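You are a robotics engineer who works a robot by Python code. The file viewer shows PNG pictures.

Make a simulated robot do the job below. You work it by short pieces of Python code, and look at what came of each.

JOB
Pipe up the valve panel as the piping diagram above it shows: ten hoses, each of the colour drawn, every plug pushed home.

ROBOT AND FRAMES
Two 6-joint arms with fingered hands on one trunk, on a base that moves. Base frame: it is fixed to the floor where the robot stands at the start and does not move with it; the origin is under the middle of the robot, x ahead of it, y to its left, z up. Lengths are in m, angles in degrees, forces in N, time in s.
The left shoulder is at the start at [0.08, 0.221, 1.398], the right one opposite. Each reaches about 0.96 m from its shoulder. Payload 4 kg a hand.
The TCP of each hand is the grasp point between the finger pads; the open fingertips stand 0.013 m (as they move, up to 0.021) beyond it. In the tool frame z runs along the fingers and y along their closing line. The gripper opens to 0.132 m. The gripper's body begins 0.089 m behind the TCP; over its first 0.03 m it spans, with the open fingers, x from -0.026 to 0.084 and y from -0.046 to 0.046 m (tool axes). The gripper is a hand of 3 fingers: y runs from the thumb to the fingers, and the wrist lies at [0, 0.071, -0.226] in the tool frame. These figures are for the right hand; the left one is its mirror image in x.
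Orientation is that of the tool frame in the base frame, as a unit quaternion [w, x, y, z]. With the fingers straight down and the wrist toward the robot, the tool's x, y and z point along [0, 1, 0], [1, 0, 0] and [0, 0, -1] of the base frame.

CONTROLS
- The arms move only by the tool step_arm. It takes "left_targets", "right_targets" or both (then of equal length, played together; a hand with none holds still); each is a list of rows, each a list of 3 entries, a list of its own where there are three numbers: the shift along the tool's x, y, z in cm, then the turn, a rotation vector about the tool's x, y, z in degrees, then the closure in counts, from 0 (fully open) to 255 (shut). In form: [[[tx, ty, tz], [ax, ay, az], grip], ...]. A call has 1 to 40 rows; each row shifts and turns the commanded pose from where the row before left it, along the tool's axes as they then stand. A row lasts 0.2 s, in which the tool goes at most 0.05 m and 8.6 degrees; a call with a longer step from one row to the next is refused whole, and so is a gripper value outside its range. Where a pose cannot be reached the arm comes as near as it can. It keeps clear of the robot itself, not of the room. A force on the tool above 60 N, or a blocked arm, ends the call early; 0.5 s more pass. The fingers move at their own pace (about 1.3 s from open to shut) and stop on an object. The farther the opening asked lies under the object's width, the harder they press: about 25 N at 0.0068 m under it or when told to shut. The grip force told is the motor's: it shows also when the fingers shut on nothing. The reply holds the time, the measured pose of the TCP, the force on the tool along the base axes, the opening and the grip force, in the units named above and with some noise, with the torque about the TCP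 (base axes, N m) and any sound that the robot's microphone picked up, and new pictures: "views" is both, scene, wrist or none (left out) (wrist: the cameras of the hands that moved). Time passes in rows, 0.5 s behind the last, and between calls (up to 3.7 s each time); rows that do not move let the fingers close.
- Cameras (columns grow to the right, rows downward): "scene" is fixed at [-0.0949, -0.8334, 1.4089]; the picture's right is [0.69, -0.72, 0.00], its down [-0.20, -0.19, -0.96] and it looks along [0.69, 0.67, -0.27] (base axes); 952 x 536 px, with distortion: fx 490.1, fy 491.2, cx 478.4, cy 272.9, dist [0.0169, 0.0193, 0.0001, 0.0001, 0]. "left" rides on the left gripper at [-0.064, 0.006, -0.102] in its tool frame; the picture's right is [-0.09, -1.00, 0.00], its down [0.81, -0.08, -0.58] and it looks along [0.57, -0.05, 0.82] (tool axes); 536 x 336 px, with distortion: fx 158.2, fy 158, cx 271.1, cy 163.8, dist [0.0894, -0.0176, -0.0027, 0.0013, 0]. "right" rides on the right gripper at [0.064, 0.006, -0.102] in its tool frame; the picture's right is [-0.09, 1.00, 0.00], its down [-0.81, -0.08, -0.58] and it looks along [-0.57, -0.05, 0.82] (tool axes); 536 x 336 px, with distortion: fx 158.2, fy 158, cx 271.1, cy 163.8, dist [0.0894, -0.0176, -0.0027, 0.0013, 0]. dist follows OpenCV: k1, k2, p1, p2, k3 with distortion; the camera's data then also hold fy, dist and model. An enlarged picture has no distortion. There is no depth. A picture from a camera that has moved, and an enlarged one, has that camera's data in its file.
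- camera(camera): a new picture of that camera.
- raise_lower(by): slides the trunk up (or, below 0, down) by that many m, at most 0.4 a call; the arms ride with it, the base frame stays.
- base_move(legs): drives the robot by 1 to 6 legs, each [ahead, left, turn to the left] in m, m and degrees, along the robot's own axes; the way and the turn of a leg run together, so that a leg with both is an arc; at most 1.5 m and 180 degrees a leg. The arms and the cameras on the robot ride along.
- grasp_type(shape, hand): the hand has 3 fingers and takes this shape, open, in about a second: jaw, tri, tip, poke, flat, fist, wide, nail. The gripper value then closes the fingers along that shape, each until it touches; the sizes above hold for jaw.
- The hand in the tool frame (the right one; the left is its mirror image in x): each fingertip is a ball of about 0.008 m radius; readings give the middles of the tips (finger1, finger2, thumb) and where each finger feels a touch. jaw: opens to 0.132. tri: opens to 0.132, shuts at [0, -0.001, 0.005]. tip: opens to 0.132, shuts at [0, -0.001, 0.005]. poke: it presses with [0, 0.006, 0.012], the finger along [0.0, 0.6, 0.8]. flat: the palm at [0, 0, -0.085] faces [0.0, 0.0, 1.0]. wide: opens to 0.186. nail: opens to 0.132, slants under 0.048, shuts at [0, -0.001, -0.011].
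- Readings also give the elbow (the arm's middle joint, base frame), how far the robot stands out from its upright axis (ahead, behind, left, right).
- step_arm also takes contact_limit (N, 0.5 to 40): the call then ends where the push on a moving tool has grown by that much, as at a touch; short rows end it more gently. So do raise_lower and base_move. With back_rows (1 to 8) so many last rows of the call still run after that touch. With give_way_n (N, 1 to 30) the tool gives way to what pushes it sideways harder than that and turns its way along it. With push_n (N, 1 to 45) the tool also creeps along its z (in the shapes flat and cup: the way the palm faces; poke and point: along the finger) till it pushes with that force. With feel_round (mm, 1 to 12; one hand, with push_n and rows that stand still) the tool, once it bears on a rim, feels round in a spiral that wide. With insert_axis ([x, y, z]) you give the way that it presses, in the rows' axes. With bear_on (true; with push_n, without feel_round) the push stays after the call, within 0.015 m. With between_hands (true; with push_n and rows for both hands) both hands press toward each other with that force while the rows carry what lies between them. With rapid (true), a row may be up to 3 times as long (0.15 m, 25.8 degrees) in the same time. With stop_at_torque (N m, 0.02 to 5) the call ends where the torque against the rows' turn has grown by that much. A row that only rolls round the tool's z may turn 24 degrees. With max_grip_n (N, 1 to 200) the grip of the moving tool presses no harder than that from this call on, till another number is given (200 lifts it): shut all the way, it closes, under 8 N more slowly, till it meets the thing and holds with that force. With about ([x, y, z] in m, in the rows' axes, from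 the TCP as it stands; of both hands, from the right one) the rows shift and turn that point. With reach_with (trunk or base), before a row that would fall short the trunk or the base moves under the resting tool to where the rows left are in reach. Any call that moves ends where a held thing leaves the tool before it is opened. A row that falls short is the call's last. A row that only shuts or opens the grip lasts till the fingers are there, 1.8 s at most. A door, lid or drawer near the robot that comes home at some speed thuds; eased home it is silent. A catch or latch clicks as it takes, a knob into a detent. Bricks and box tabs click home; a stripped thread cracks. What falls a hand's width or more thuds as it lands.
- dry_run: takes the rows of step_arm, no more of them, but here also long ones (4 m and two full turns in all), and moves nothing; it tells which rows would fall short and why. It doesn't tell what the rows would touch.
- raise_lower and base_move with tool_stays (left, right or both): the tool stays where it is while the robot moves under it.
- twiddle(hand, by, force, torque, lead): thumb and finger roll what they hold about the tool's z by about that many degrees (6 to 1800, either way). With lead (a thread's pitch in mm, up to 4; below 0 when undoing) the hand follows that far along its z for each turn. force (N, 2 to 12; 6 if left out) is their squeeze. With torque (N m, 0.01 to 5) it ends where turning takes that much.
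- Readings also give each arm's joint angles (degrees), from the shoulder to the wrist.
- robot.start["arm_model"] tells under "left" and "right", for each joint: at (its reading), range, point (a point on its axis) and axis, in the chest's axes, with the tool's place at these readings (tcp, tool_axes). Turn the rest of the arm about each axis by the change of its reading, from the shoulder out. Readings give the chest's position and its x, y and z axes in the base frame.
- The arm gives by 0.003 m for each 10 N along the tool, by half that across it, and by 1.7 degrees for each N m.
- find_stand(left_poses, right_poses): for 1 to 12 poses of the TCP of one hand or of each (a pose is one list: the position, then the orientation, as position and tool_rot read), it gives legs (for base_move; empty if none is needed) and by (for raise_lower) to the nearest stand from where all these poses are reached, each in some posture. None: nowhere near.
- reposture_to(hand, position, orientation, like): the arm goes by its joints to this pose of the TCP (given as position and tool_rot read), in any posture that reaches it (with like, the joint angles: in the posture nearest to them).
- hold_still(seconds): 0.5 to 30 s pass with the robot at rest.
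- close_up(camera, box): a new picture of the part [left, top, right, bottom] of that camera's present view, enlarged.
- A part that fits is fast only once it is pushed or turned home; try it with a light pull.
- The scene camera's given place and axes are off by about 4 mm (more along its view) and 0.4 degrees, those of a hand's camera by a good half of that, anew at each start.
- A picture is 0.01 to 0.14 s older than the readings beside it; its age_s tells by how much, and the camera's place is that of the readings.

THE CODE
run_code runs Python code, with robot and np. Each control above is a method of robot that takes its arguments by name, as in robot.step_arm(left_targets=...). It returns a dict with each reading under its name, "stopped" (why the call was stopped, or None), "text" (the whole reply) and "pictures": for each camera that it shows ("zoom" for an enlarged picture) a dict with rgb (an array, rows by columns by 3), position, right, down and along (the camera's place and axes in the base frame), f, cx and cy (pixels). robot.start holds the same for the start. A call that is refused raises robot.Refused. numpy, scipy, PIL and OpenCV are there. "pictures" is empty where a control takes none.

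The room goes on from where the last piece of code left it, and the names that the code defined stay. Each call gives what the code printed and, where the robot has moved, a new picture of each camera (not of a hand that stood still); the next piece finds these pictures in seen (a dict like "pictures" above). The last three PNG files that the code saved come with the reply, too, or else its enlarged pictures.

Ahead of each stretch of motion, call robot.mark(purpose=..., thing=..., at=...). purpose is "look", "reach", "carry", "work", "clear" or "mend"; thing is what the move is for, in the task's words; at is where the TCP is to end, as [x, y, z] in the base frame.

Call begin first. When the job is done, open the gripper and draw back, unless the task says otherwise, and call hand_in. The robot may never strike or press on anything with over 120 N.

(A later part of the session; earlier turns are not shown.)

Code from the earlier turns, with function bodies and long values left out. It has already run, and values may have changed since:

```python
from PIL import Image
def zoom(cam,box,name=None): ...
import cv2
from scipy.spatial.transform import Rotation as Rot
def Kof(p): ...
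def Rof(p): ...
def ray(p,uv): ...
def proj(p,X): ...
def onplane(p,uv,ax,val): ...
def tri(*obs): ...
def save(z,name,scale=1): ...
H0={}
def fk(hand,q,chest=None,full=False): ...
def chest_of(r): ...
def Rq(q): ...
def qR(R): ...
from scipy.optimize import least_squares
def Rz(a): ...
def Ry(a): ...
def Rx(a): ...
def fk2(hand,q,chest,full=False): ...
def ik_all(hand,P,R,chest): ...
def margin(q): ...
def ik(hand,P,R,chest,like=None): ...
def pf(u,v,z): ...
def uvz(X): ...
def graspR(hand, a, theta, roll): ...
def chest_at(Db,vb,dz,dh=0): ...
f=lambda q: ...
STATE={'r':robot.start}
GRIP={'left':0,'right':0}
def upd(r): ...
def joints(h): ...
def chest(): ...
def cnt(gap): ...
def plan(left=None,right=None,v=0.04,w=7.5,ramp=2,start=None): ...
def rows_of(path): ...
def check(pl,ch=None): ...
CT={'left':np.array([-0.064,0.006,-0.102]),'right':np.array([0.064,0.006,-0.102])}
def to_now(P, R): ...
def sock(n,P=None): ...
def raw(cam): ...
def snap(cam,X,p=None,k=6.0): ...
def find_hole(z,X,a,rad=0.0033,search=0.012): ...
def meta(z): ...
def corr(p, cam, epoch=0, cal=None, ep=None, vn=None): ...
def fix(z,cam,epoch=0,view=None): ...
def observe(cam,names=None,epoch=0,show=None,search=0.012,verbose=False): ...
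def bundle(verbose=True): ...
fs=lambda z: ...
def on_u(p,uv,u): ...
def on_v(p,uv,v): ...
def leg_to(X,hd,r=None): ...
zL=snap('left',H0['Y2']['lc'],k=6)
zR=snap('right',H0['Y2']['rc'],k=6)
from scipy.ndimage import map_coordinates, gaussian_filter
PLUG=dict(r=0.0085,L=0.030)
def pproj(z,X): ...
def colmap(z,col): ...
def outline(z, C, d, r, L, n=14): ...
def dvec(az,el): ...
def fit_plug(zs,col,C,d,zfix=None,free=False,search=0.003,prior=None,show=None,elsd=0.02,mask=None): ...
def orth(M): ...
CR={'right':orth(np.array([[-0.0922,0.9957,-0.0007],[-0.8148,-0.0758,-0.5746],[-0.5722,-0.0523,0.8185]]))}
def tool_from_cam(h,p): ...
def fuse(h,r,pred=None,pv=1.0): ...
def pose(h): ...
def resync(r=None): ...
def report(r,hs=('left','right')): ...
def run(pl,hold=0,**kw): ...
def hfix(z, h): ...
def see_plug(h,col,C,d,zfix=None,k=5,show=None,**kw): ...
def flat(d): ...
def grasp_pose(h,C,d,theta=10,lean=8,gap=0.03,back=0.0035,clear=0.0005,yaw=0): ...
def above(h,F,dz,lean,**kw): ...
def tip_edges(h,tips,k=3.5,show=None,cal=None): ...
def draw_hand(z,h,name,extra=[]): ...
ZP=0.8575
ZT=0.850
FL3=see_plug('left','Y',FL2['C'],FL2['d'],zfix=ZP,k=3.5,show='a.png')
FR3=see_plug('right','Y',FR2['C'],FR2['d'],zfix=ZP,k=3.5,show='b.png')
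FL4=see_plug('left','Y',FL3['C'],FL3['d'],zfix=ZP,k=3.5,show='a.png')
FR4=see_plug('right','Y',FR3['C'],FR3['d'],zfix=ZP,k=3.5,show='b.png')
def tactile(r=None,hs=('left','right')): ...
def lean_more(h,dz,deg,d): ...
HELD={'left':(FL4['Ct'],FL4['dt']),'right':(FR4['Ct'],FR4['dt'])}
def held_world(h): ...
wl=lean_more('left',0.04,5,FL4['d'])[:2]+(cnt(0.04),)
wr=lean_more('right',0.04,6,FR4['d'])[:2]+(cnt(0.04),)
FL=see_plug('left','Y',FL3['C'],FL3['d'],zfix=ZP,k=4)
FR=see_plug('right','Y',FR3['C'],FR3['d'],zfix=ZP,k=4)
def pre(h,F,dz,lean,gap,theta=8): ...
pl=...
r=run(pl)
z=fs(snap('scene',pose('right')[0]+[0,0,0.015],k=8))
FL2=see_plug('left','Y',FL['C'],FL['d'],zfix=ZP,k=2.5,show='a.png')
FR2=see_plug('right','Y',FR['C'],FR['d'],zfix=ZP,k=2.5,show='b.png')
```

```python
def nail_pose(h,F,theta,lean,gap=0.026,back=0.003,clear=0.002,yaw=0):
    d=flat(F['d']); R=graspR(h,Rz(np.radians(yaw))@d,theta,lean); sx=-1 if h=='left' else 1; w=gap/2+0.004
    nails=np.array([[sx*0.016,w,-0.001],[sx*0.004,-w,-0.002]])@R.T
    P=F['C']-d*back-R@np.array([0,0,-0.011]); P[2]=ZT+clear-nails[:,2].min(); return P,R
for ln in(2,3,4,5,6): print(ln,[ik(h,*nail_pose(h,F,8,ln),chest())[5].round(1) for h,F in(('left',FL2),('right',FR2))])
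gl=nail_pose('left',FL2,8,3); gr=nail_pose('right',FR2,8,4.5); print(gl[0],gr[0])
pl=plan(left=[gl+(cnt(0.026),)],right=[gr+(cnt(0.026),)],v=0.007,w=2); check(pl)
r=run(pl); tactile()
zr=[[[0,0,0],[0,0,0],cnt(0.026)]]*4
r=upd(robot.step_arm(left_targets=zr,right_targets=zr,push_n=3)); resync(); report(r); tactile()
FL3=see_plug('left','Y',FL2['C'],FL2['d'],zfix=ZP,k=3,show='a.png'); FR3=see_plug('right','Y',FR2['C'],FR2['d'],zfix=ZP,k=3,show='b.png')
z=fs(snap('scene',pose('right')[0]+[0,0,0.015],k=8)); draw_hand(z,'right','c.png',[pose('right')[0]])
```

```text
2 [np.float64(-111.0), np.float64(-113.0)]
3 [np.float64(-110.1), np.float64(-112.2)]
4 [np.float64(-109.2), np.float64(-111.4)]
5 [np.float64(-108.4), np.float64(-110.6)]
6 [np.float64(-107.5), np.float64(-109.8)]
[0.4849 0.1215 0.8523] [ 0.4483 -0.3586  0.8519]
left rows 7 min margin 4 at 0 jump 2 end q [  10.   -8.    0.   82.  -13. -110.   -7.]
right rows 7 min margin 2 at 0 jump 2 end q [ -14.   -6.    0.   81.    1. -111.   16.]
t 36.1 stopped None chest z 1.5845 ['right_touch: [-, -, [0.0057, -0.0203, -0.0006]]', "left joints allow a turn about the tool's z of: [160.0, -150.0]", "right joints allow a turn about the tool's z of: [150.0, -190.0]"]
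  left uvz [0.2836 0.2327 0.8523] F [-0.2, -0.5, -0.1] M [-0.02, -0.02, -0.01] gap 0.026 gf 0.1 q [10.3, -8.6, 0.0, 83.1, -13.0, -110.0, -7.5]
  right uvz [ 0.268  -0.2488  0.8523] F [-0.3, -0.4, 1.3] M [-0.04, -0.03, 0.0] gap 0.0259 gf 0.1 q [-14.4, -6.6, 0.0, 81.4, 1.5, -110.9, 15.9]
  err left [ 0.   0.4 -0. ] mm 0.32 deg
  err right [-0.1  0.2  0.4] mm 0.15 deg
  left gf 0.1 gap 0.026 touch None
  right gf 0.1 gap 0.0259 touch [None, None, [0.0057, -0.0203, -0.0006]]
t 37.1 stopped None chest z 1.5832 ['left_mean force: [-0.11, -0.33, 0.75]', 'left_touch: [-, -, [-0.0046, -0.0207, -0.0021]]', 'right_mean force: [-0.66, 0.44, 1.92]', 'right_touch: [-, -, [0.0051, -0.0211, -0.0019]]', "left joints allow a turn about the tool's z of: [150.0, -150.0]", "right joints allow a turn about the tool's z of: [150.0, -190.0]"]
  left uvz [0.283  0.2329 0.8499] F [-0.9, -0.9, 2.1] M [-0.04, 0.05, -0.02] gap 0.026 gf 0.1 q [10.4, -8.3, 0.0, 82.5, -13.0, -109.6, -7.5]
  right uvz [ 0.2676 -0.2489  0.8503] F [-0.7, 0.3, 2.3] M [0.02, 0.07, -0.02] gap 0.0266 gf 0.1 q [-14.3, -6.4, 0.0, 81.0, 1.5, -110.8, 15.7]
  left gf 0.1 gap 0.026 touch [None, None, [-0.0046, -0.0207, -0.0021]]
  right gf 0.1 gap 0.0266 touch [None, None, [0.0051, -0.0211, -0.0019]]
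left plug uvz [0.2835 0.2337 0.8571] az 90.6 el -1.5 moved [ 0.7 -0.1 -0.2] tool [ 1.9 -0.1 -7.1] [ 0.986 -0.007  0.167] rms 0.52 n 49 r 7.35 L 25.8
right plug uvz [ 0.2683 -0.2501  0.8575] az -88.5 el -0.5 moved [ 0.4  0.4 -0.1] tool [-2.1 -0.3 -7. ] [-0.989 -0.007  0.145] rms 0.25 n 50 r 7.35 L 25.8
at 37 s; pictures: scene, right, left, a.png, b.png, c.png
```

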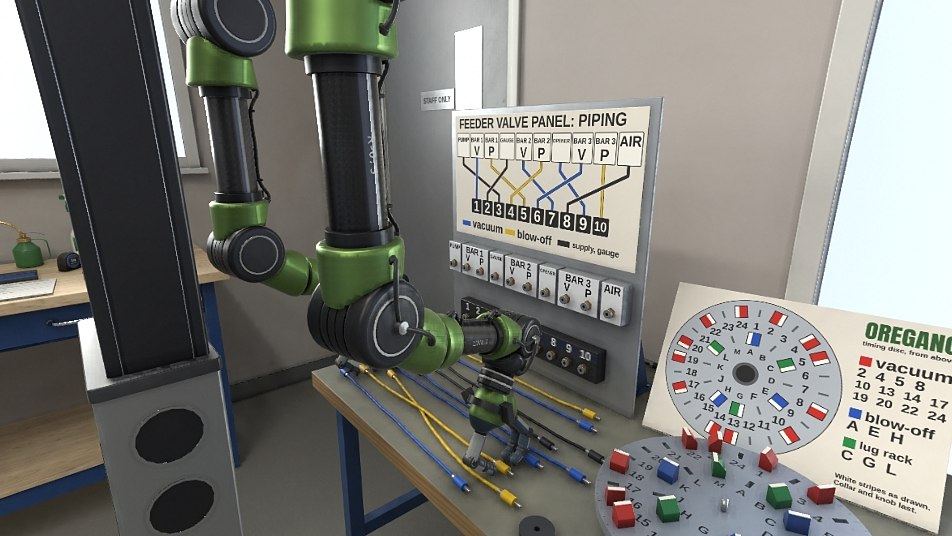

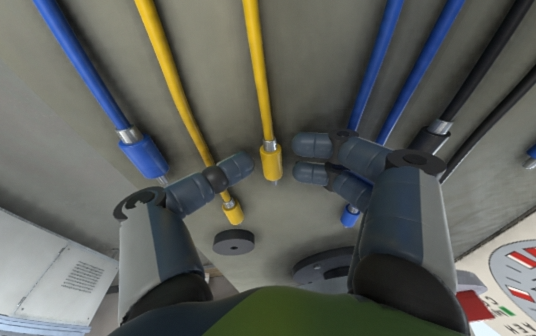

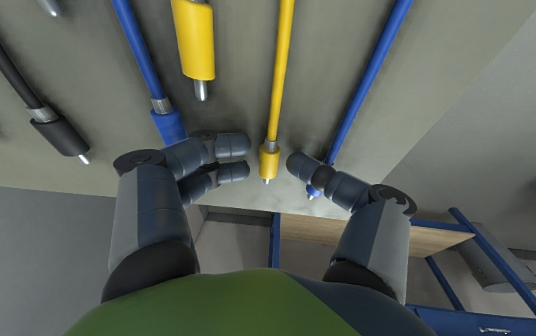

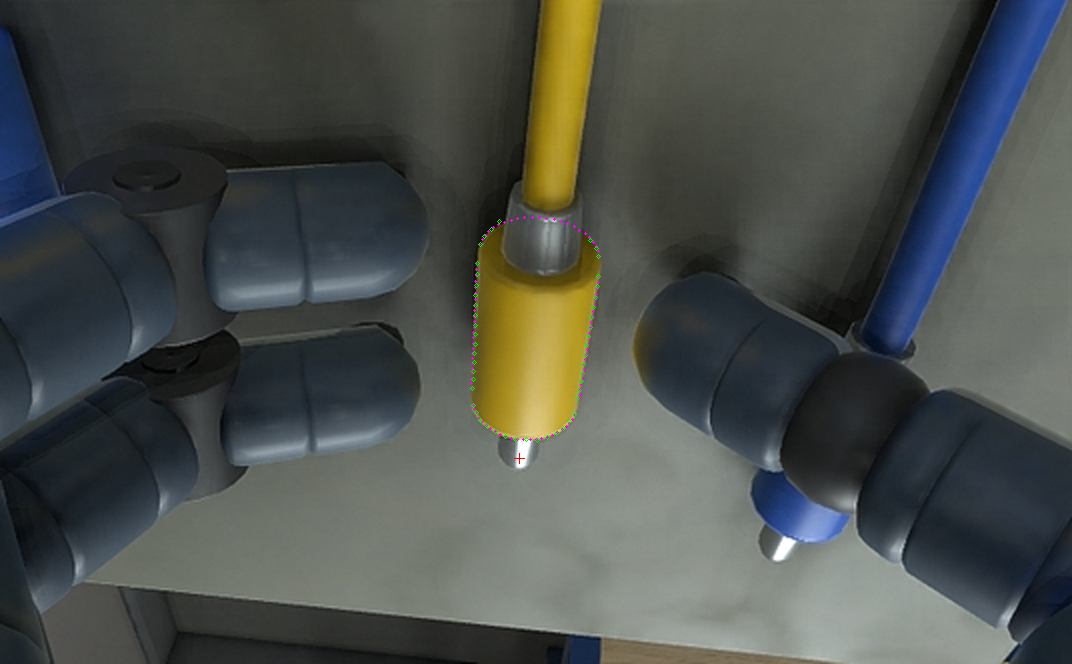

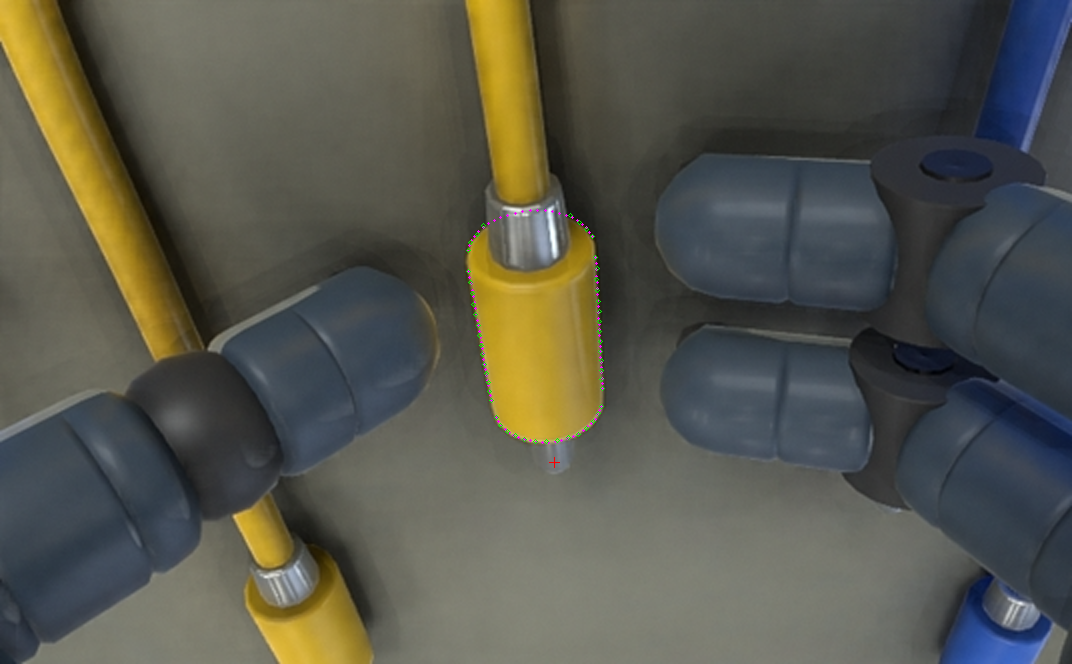

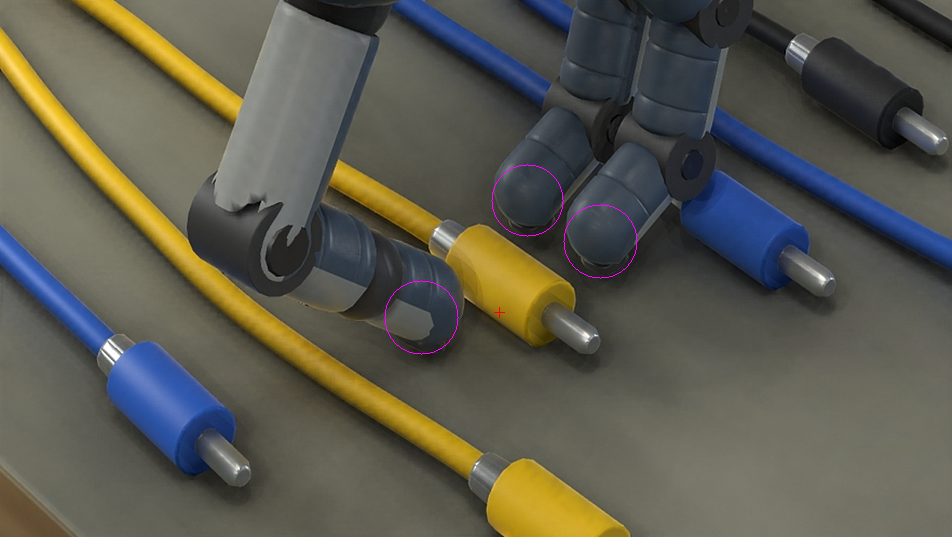

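```python
zr=[[[0,0,0],[0,0,0],255]]*2
r=upd(robot.step_arm(left_targets=zr,right_targets=zr,push_n=3,max_grip_n=6)); GRIP.update(left=255,right=255); resync(); report(r); tactile(); print(r['left_fingertips'],r['right_fingertips'])
FL4=see_plug('left','Y',FL3['C'],FL3['d'],zfix=ZP,k=3,show='a.png'); FR4=see_plug('right','Y',FR3['C'],FR3['d'],zfix=ZP,k=3,show='b.png')
z=fs(snap('scene',pose('right')[0]+[0,0,0.01],k=10)); save(z,'c.png')
```

```text
t 39.1 stopped None chest z 1.5832 ['left_mean force: [0.13, 0.1, 2.91]', 'left_touch: [[-0.0075, 0.007, -0.0105], [0.0111, 0.0063, -0.0069], [-0.0005, -0.0082, -0.0087]]', 'right_mean force: [-0.36, -0.1, 3.83]', 'right_touch: [[0.0095, 0.0064, -0.0108], [-0.011, 0.006, -0.0092], [0.0013, -0.0077, -0.0104]]', "left joints allow a turn about the tool's z of: [150.0, -150.0]", "right joints allow a turn about the tool's z of: [150.0, -190.0]"]
  left uvz [0.283  0.2325 0.8493] F [0.6, 0.4, 1.9] M [0.01, 0.01, 0.01] gap 0.0098 gf 6.1 q [10.3, -8.3, 0.0, 82.4, -13.0, -109.5, -7.4]
  right uvz [ 0.2675 -0.2494  0.8488] F [-0.5, -0.3, 4.2] M [-0.03, -0.02, -0.01] gap 0.0115 gf 5.5 q [-14.3, -6.4, 0.0, 80.6, 1.4, -110.5, 15.8]
  left gf 6.1 gap 0.0098 touch [[-0.0075, 0.007, -0.0105], [0.0111, 0.0063, -0.0069], [-0.0005, -0.0082, -0.0087]]
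  right gf 5.5 gap 0.0115 touch [[0.0095, 0.0064, -0.0108], [-0.011, 0.006, -0.0092], [0.0013, -0.0077, -0.0104]]
[[-0.0118, 0.012, -0.0107], [0.0126, 0.013, -0.0112], [-0.0001, -0.0149, -0.0117]] [[0.012, 0.0115, -0.0109], [-0.0128, 0.011, -0.0111], [0.0007, -0.0138, -0.0126]]
left plug uvz [0.2835 0.234  0.8572] az 91.2 el -1.4 moved [0.1 0.3 0.1] tool [ 2.6 -0.1 -7.6] [ 0.986 -0.019  0.165] rms 1.17 n 33 r 7.35 L 25.8
right plug uvz [ 0.2682 -0.2504  0.8575] az -89.5 el 0.4 moved [ 0.1 -0.4 -0. ] tool [-2.2 -0.1 -8.5] [-0.991 -0.021  0.131] rms 1.30 n 33 r 7.35 L 25.8
at 39 s; pictures: scene, right, left, a.png, b.png, c.png
```

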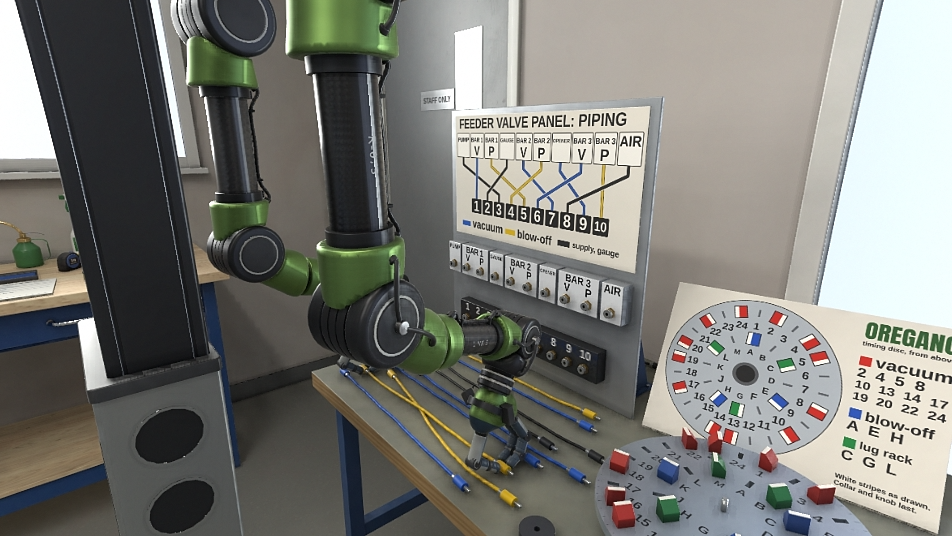

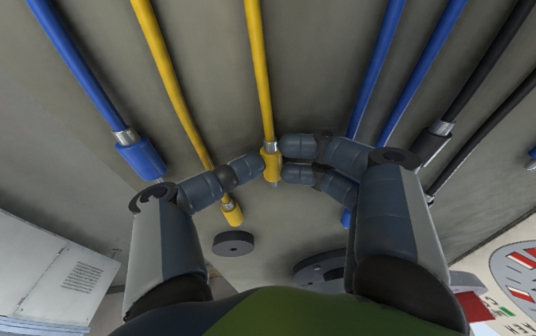

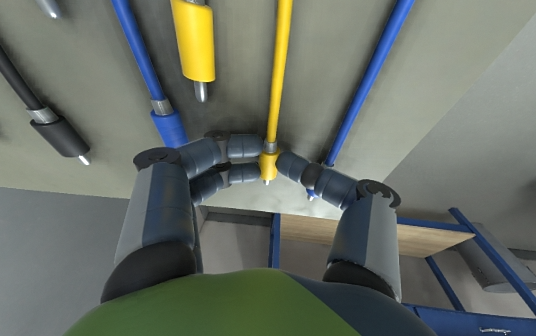

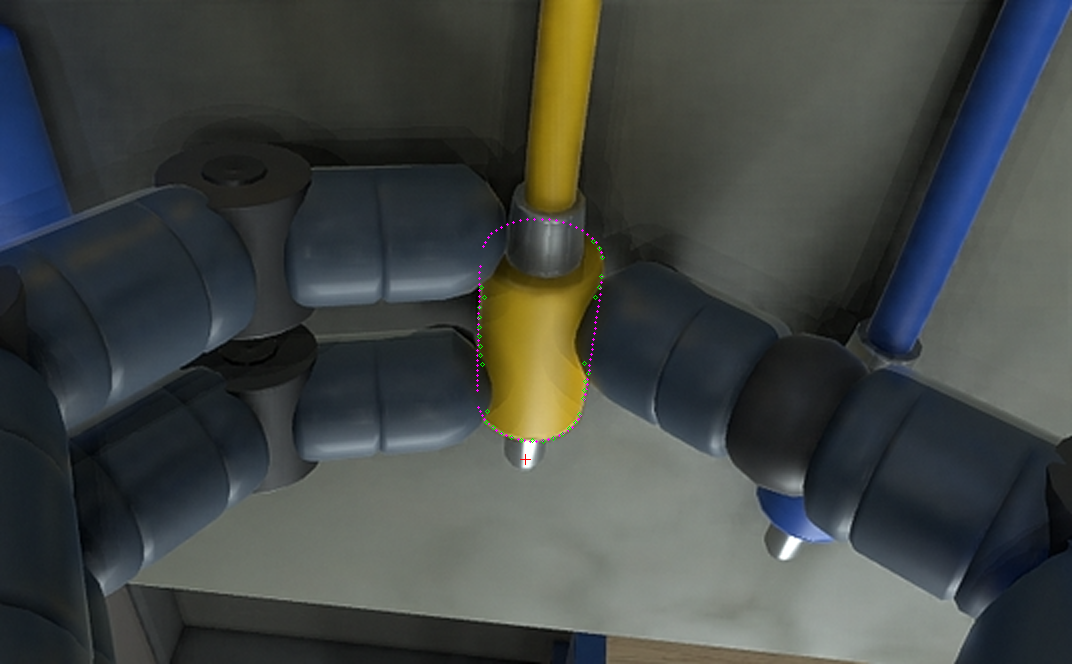

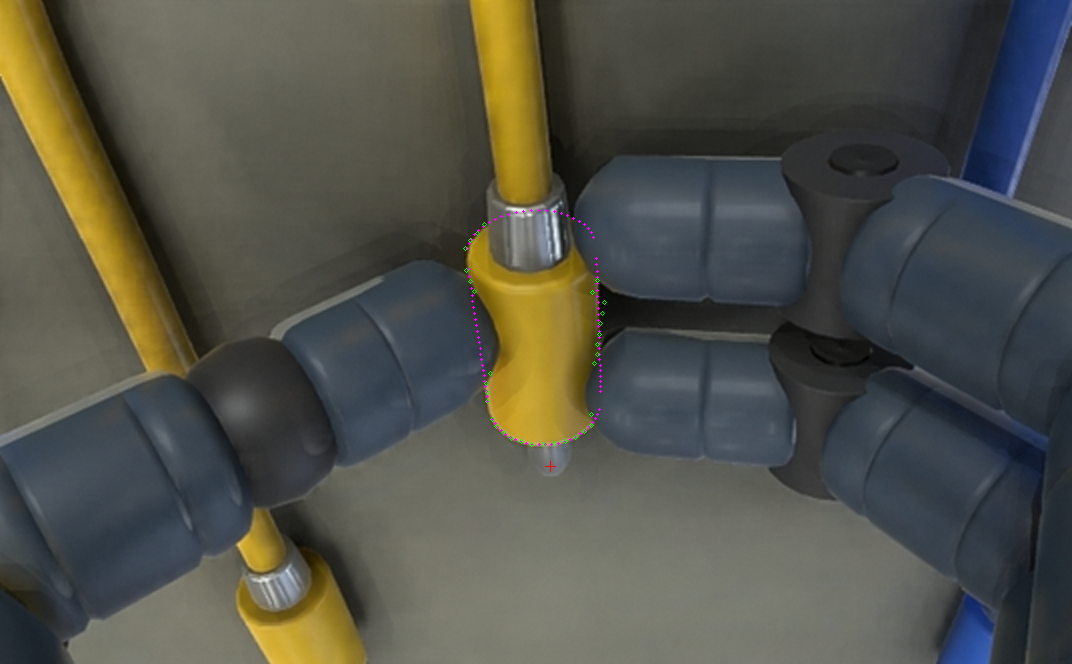

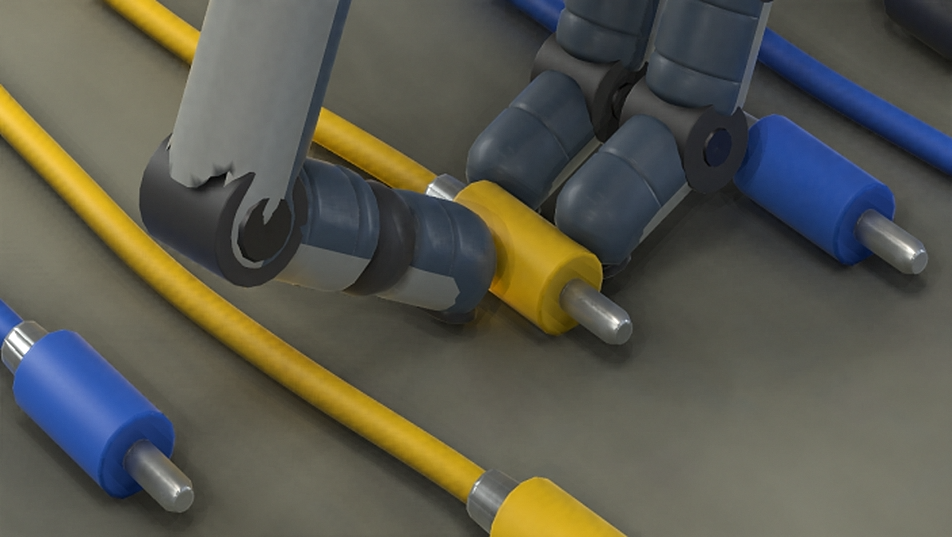

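```python
HELD={'left':(FL4['Ct'],FL4['dt']),'right':(FR4['Ct'],FR4['dt'])}
wl=lean_more('left',0.025,3,FL4['d']); wr=lean_more('right',0.025,3,FR4['d']); wl[0][1]-=0.004; wr[0][1]+=0.004
pl=plan(left=[wl],right=[wr],v=0.008,w=3); check(pl)
robot.mark(purpose='carry',thing='yellow hose',at=sock('10').tolist())
r=run(pl); tactile()
FL5=see_plug('left','Y',*held_world('left'),k=3,show='a.png'); FR5=see_plug('right','Y',*held_world('right'),k=3,show='b.png')
z=fs(snap('scene',pose('right')[0]+[0,0,0.005],k=10)); save(z,'c.png')
```

```text
left rows 6 min margin 4 at 3 jump 2 end q [  10.  -11.    0.   90.  -12. -111.   -7.]
right rows 6 min margin 3 at 3 jump 2 end q [ -15.   -9.    0.   88.    1. -112.   17.]
t 40.7 stopped None chest z 1.5831 ['left_touch: [[-0.0086, 0.0076, -0.0098], [0.0109, 0.0055, -0.0076], [0.0001, -0.0072, -0.0095]]', 'right_touch: [[0.007, 0.0059, -0.0051], [-0.0082, 0.0055, -0.0052], [0.0003, -0.0071, -0.0101]]', "left joints allow a turn about the tool's z of: [150.0, -130.0]", "right joints allow a turn about the tool's z of: [150.0, -190.0]"]
  left uvz [0.2833 0.2292 0.8736] F [0.5, 0.6, -0.2] M [0.0, -0.01, 0.0] gap 0.0098 gf 4.2 q [10.0, -11.4, 0.0, 89.8, -12.5, -111.3, -7.7]
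  right uvz [ 0.2681 -0.2455  0.8728] F [-0.8, -0.4, -0.4] M [-0.03, -0.01, -0.01] gap 0.0082 gf 5.3 q [-15.5, -9.4, 0.0, 88.2, 1.5, -112.1, 17.1]
  err left [-0.6  0.8 -0.8] mm 0.47 deg
  err right [-0.2 -0.  -1. ] mm 0.29 deg
  left gf 4.2 gap 0.0098 touch [[-0.0086, 0.0076, -0.0098], [0.0109, 0.0055, -0.0076], [0.0001, -0.0072, -0.0095]]
  right gf 5.3 gap 0.0082 touch [[0.007, 0.0059, -0.0051], [-0.0082, 0.0055, -0.0052], [0.0003, -0.0071, -0.0101]]
left plug uvz [0.2841 0.2349 0.8759] az 90.7 el 2.3 moved [ 0.4  4.1 -5.5] tool [ 5.9 -0.6 -1.6] [ 0.995 -0.004  0.1  ] rms 1.05 n 36 r 7.35 L 25.8
right plug uvz [ 0.2667 -0.273   0.8559] az -100.9 el 17.8 moved [ -0.4 -26.6 -25.5] tool [-25.   -1.7  20.4] [-0.965 -0.171 -0.2  ] rms 1.80 n 48 r 7.35 L 25.8
at 41 s; pictures: scene, right, left, a.png, b.png, c.png
```

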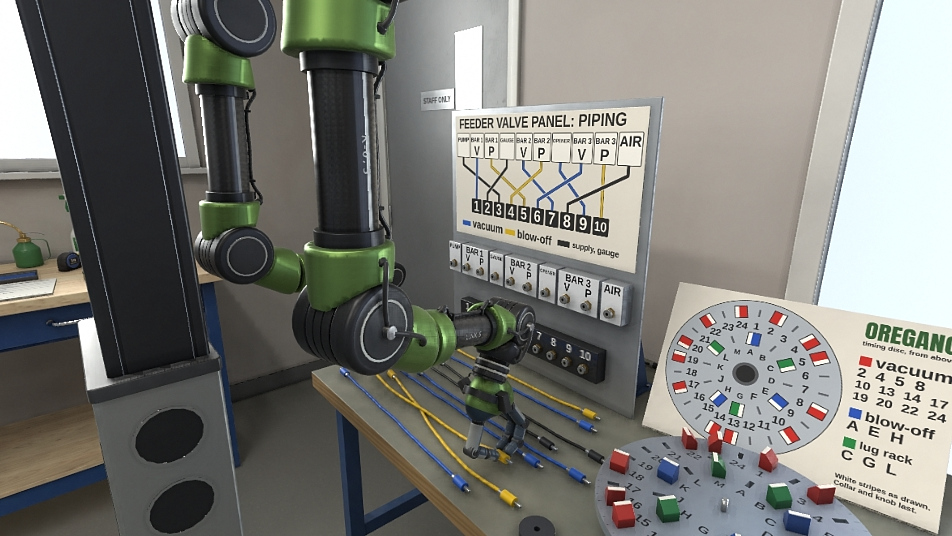

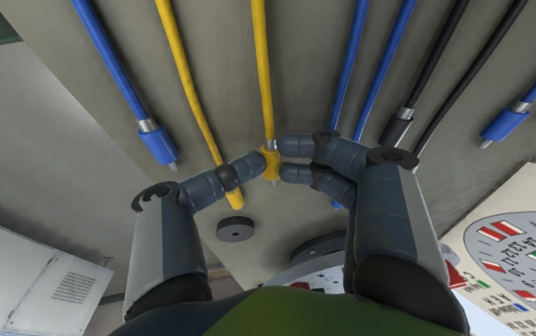

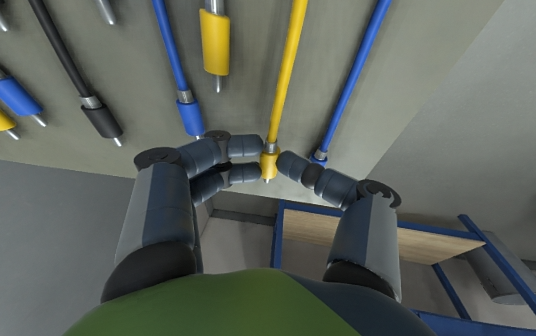

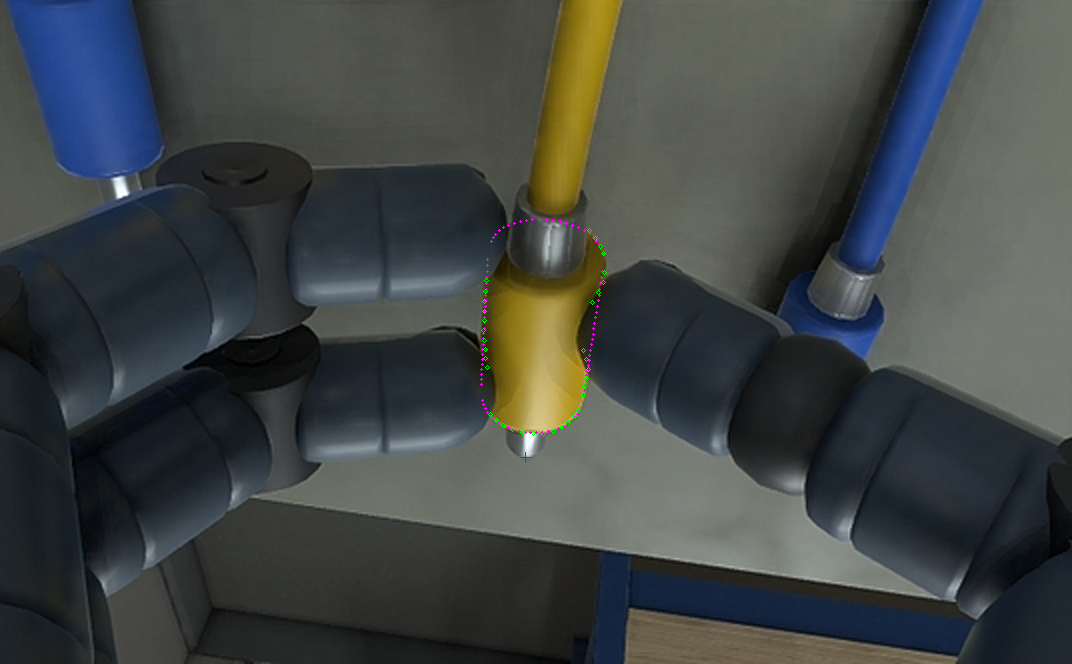

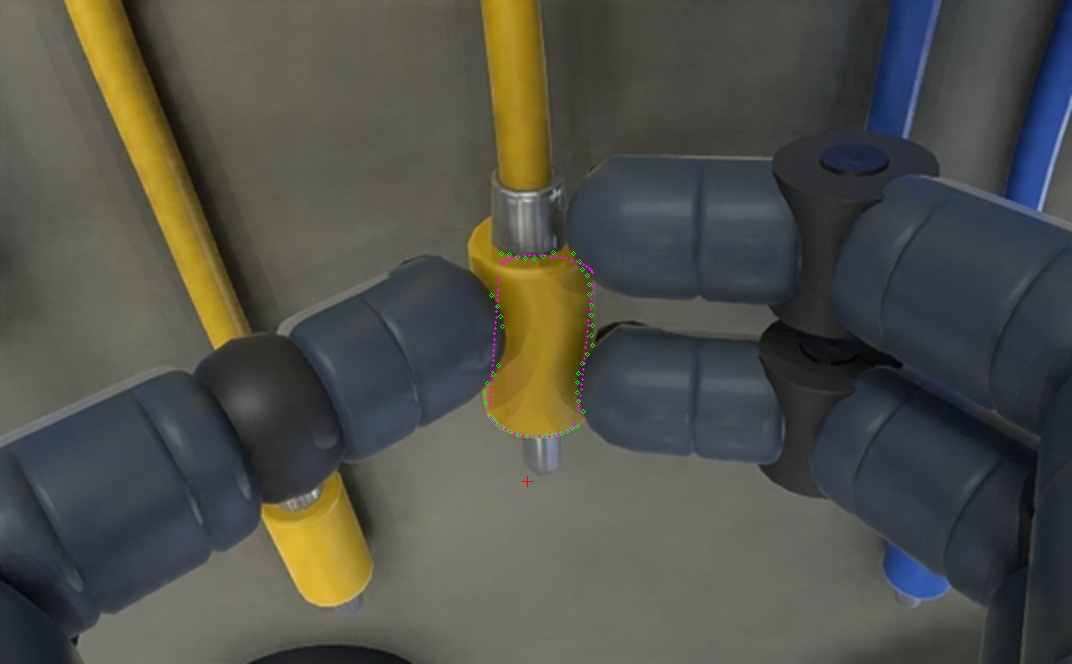

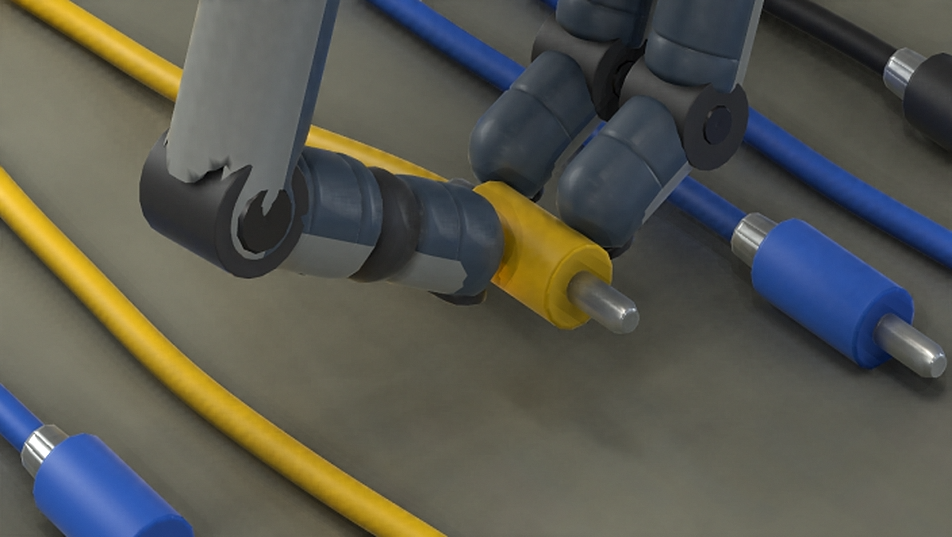

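```python
PLUG.update(rf=0.0052,rf2=0.0046,lf=0.008,rp=0.0029,pin=0.0135)
def contour(z,C,d,G=None,n=12):
    G=G or PLUG; r,L=G['r'],G['L']; o=z['position']-C; op=o-(o@d)*d; D=np.linalg.norm(op); e1=op/D; e2=np.cross(d,e1); ch=0.00015
    ring=lambda t,rr,angs:C+t*d+rr*(np.outer(np.cos(angs),e1)+np.outer(np.sin(angs),e2))
    rul=lambda ts,rr,a:C+np.outer(ts,d)+rr*(np.cos(a)*e1+np.sin(a)*e2)
    al=np.arccos(r/D); S=[]
    # (points, point on the coloured side, kind)
    for sg in(1,-1): S.append((rul(np.linspace(-L/2+0.001,L/2-0.001,n+4),r,sg*al),C,'c'))
    S.append((ring(L/2-ch,r-ch,np.linspace(-al+0.15,al-0.15,n+4)),C,'c'))
    for sg in(1,-1): S.append((ring(-L/2+ch,r-ch,sg*np.linspace(al+0.1,al+0.65,5)),C,'c'))
    S.append((ring(-L/2,G['rf'],np.linspace(-1.0,1.0,n)),C+d*0.02,'c'))
    S.append((ring(-L/2-G['lf'],0.003,np.linspace(-0.9,0.9,7)),C-d*0.05,'c'))
    T=C+d*(L/2+G['pin']-G['rp']); w=T-z['position']; w/=np.linalg.norm(w); f1=d-(d@w)*w; f1/=np.linalg.norm(f1); f2=np.cross(w,f1); an=np.linspace(-1.7,1.7,n)
    S.append((T+G['rp']*(np.outer(np.cos(an),f1)+np.outer(np.sin(an),f2)),T,'p'))
    UV=[];NN=[];K=[]
    for j,(P,I,k) in enumerate(S):
        uv=pproj(z,P); t=np.gradient(uv,axis=0); nn=np.c_[t[:,1],-t[:,0]]; nn/=np.linalg.norm(nn,axis=1)[:,None]
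        nn*=np.sign(((uv-pproj(z,I))*nn).sum(1))[:,None]; UV.append(uv);NN.append(nn);K+=[j]*len(uv)
    return np.vstack(UV),np.vstack(NN),np.array(K)
def softl(ne): return lambda q:np.where(np.arange(len(q))<ne,np.array([np.log1p(q),1/(1+q),-1/(1+q)**2]),np.array([q,np.ones_like(q),np.zeros_like(q)]))
def fit2(z,col,C,d,prior,occl=[],free=[],search=0.002,show=None):
    m=colmap(z,col); a=gaussian_filter(z['rgb'].astype(float),(0.8,0.8,0)); d0=d/np.linalg.norm(d); b1=np.cross(d0,z['along']); b1/=np.linalg.norm(b1); b2=np.cross(b1,d0)
    x=np.r_[C,0,0,[PLUG[k] for k in free]]; D=lambda x:(d0+x[3]*b1+x[4]*b2)/np.linalg.norm(d0+x[3]*b1+x[4]*b2); G=lambda x:{**PLUG,**dict(zip(free,x[5:]))}
    px=z['f']/((C-z['position'])@z['along'])
    for sr in(search,search*0.7,0.001,0.0007,0.0005):
        uv,N,K=contour(z,x[:3],D(x),G(x)); w=max(2.5,sr*px); t=np.arange(-w-2,w+2.01,0.5); e=[]
        for i,(p,nv) in enumerate(zip(uv,N)):
            if K[i]<5 and any(np.linalg.norm(p-c)<rr for c,rr in occl): continue
            q=p+np.outer(t,nv)
            if q.min()<1 or q[:,0].max()>m.shape[1]-2 or q[:,1].max()>m.shape[0]-2: continue
            if K[i]<7:
                pr=np.clip(map_coordinates(m,[q[:,1],q[:,0]],order=1),-0.3,1.3); g=pr[:-8]-pr[8:]; j=int(np.argmax(g*(pr[:-8]>0.45)))
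                if g[j]<0.2 or pr[j]<0.45: continue
            else:
                if sr>0.0015: continue
                pr=np.array([map_coordinates(a[...,c],[q[:,1],q[:,0]],order=1) for c in range(3)]); dd=pr[:,:-8]-pr[:,8:]
                g=np.abs(dd[2]-dd[0])*2+np.minimum(np.abs(dd.mean(0)),20)*0.5; j=int(np.argmax(g))
                if g[j]<10: continue
            if j==0 or j==len(g)-1: continue
            den=g[j-1]-2*g[j]+g[j+1]; off=0.5*(g[j-1]-g[j+1])/den if den<0 else 0
            e.append((i,p+(t[j+4]+0.5*np.clip(off,-1,1))*nv))
        ii=[i for i,b in e]; EP_=np.array([b for i,b in e]).reshape(-1,2); sg=np.where(K[ii]==7,2,1)*max(0.8,sr*px*0.15)
        def res(x):
            uv,N,_=contour(z,x[:3],D(x),G(x))
            return np.r_[((EP_-uv[ii])*N[ii]).sum(1)/sg,prior(x[:3],D(x)),[(v-PLUG[k])/0.002 for k,v in zip(free,x[5:])]]
        s=least_squares(res,x,x_scale=np.r_[[0.001]*3,0.02,0.02,[0.0005]*len(free)],loss=softl(len(e)),max_nfev=25); x=s.x
    im=cv2.resize(z['rgb'],None,fx=2,fy=2,interpolation=cv2.INTER_CUBIC); T=lambda p:tuple(int(round(a*2+0.5)) for a in p)
    for p in contour(z,x[:3],D(x),G(x),n=20)[0]: cv2.circle(im,T(p),1,(255,0,255),-1)
    for i,b in e: cv2.circle(im,T(b),2,(0,255,0),1)
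    for c,rr in occl: cv2.circle(im,T(c),int(2*rr),(0,255,255),1)
    c=T(pproj(z,x[:3])[0]); im=cv2.copyMakeBorder(im,300,300,300,300,0)[c[1]+300-230:c[1]+300+210,c[0]+300-190:c[0]+300+190]
    if show: Image.fromarray(im).save(show)
    return dict(C=x[:3],d=D(x),G=dict(zip(free,x[5:].round(5))),rms=float(np.median(np.abs(s.fun[:len(e)]*sg))) if e else 99,n=len(e),im=im)
ims=[]
for z,c,F in((zL,'left',FL),(zR,'right',FR)):
    zc=fix(z,c); F0=fit_plug([zc],'Y',H0['Y2'][c[0]+'c'],H0['Y2'][c[0]+'d'],zfix=ZP)
    F=fit2(zc,'Y',F0['C'],flat(F0['d']),lambda C,d:[(C[2]-ZP)/0.0001,d[2]/0.003],free=['r','L','rf','lf','rp','pin'],search=0.0014); print(F['G'],F['rms'],F['n']); ims.append(F['im'])
Image.fromarray(np.hstack(ims)).resize((1520,880)).save('a.png')
```

```text
{'r': np.float64(0.00732), 'L': np.float64(0.02592), 'rf': np.float64(0.00433), 'lf': np.float64(0.00812), 'rp': np.float64(0.00243), 'pin': np.float64(0.01347)} 0.16556921929653745 88
{'r': np.float64(0.00744), 'L': np.float64(0.02598), 'rf': np.float64(0.00419), 'lf': np.float64(0.00814), 'rp': np.float64(0.00273), 'pin': np.float64(0.01334)} 0.14359780157179997 86
at 41 s; pictures: a.png
```

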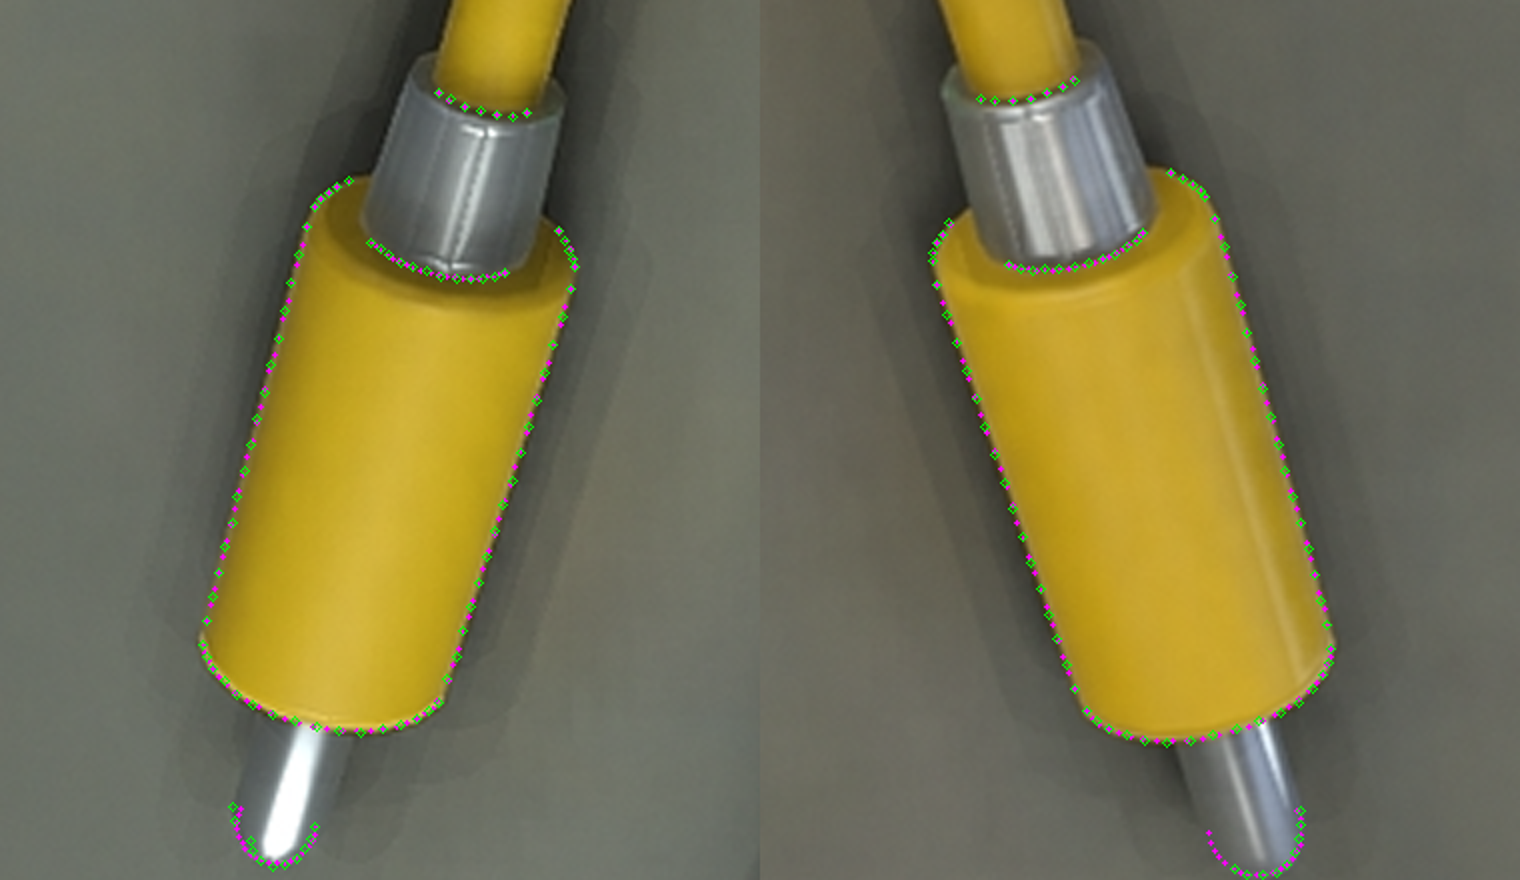

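```python
PLUG.update(r=0.00738,L=0.026,rf=0.00427,lf=0.0081,rp=0.0027,pin=0.0134)
def toolcam(z,h):
    q=dict(z); q.update(position=CT[h],right=CR[h][0],down=CR[h][1],along=CR[h][2]); return fix(q,h)
INBOX={}
def inhand(h,col,zc=-0.0075,zs=0.001,k=4.5,update=True,search=0.002):
    C,d=HELD[h]; z=toolcam(snap(h,C,toolcam(raw(h),h),k=k),h); sx=-1 if h=='left' else 1
    occ=[]
    for T in([sx*0.0125,0.0135,-0.0108],[-sx*0.0115,0.0135,-0.0108],[sx*0.0005,-0.0135,-0.011]):
        T=np.array(T); occ.append((pproj(z,T)[0],0.0088*z['f']/((T-z['position'])@z['along'])))
    d0=d.copy()
    F=fit2(z,col,C,d,lambda C_,d_:np.r_[(C_[2]-zc)/zs,(d_-d0)/0.2,(C_[:2]-C[:2])/0.005],occl=occ,search=search)
    print(h,'in hand C',(F['C']*1000).round(1),'tilt %.1f yaw %.1f'%(np.degrees(np.arcsin(F['d'][2])),np.degrees(np.arcsin(F['d'][1]))),'tip',((F['C']+F['d']*0.0264)*1000).round(1),'rms %.2f n %d'%(F['rms'],F['n']))
    if update: HELD[h]=(F['C'],F['d'])
    return F
ims=[inhand(h,'Y')['im'] for h in('left','right')]; Image.fromarray(np.hstack(ims)).resize((1330,770)).save('a.png')
for h in('left','right'): inhand(h,'Y',zs=0.01,update=False)
z=fs(snap('scene',pose('right')[0]+[0,0,0.005],k=6)); F=fit_plug([z],'Y',*held_world('right'),search=0.002,show=['b.png']); print(F['d'],pose('right')[1].T@F['d'],pose('right')[1].T@(F['C']-pose('right')[0]))
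```

```text
left in hand C [ 3.9 -0.4 -4.6] tilt 11.3 yaw -0.2 tip [29.8 -0.5  0.6] rms 0.42 n 59
right in hand C [-4.2 -0.6 -4.1] tilt 3.7 yaw -2.6 tip [-30.5  -1.8  -2.4] rms 0.41 n 62
left in hand C [ 4.6 -0.5 -3.7] tilt 10.8 yaw -0.1 tip [30.6 -0.5  1.2] rms 0.30 n 57
right in hand C [-4.9 -0.7 -3.2] tilt 2.8 yaw -2.5 tip [-31.2  -1.9  -2. ] rms 0.38 n 62
[-0.1335 -0.9888  0.0672] [-0.9968 -0.0492  0.0636] [-0.0062  0.0003 -0.007 ]
at 41 s; pictures: a.png, b.png
```

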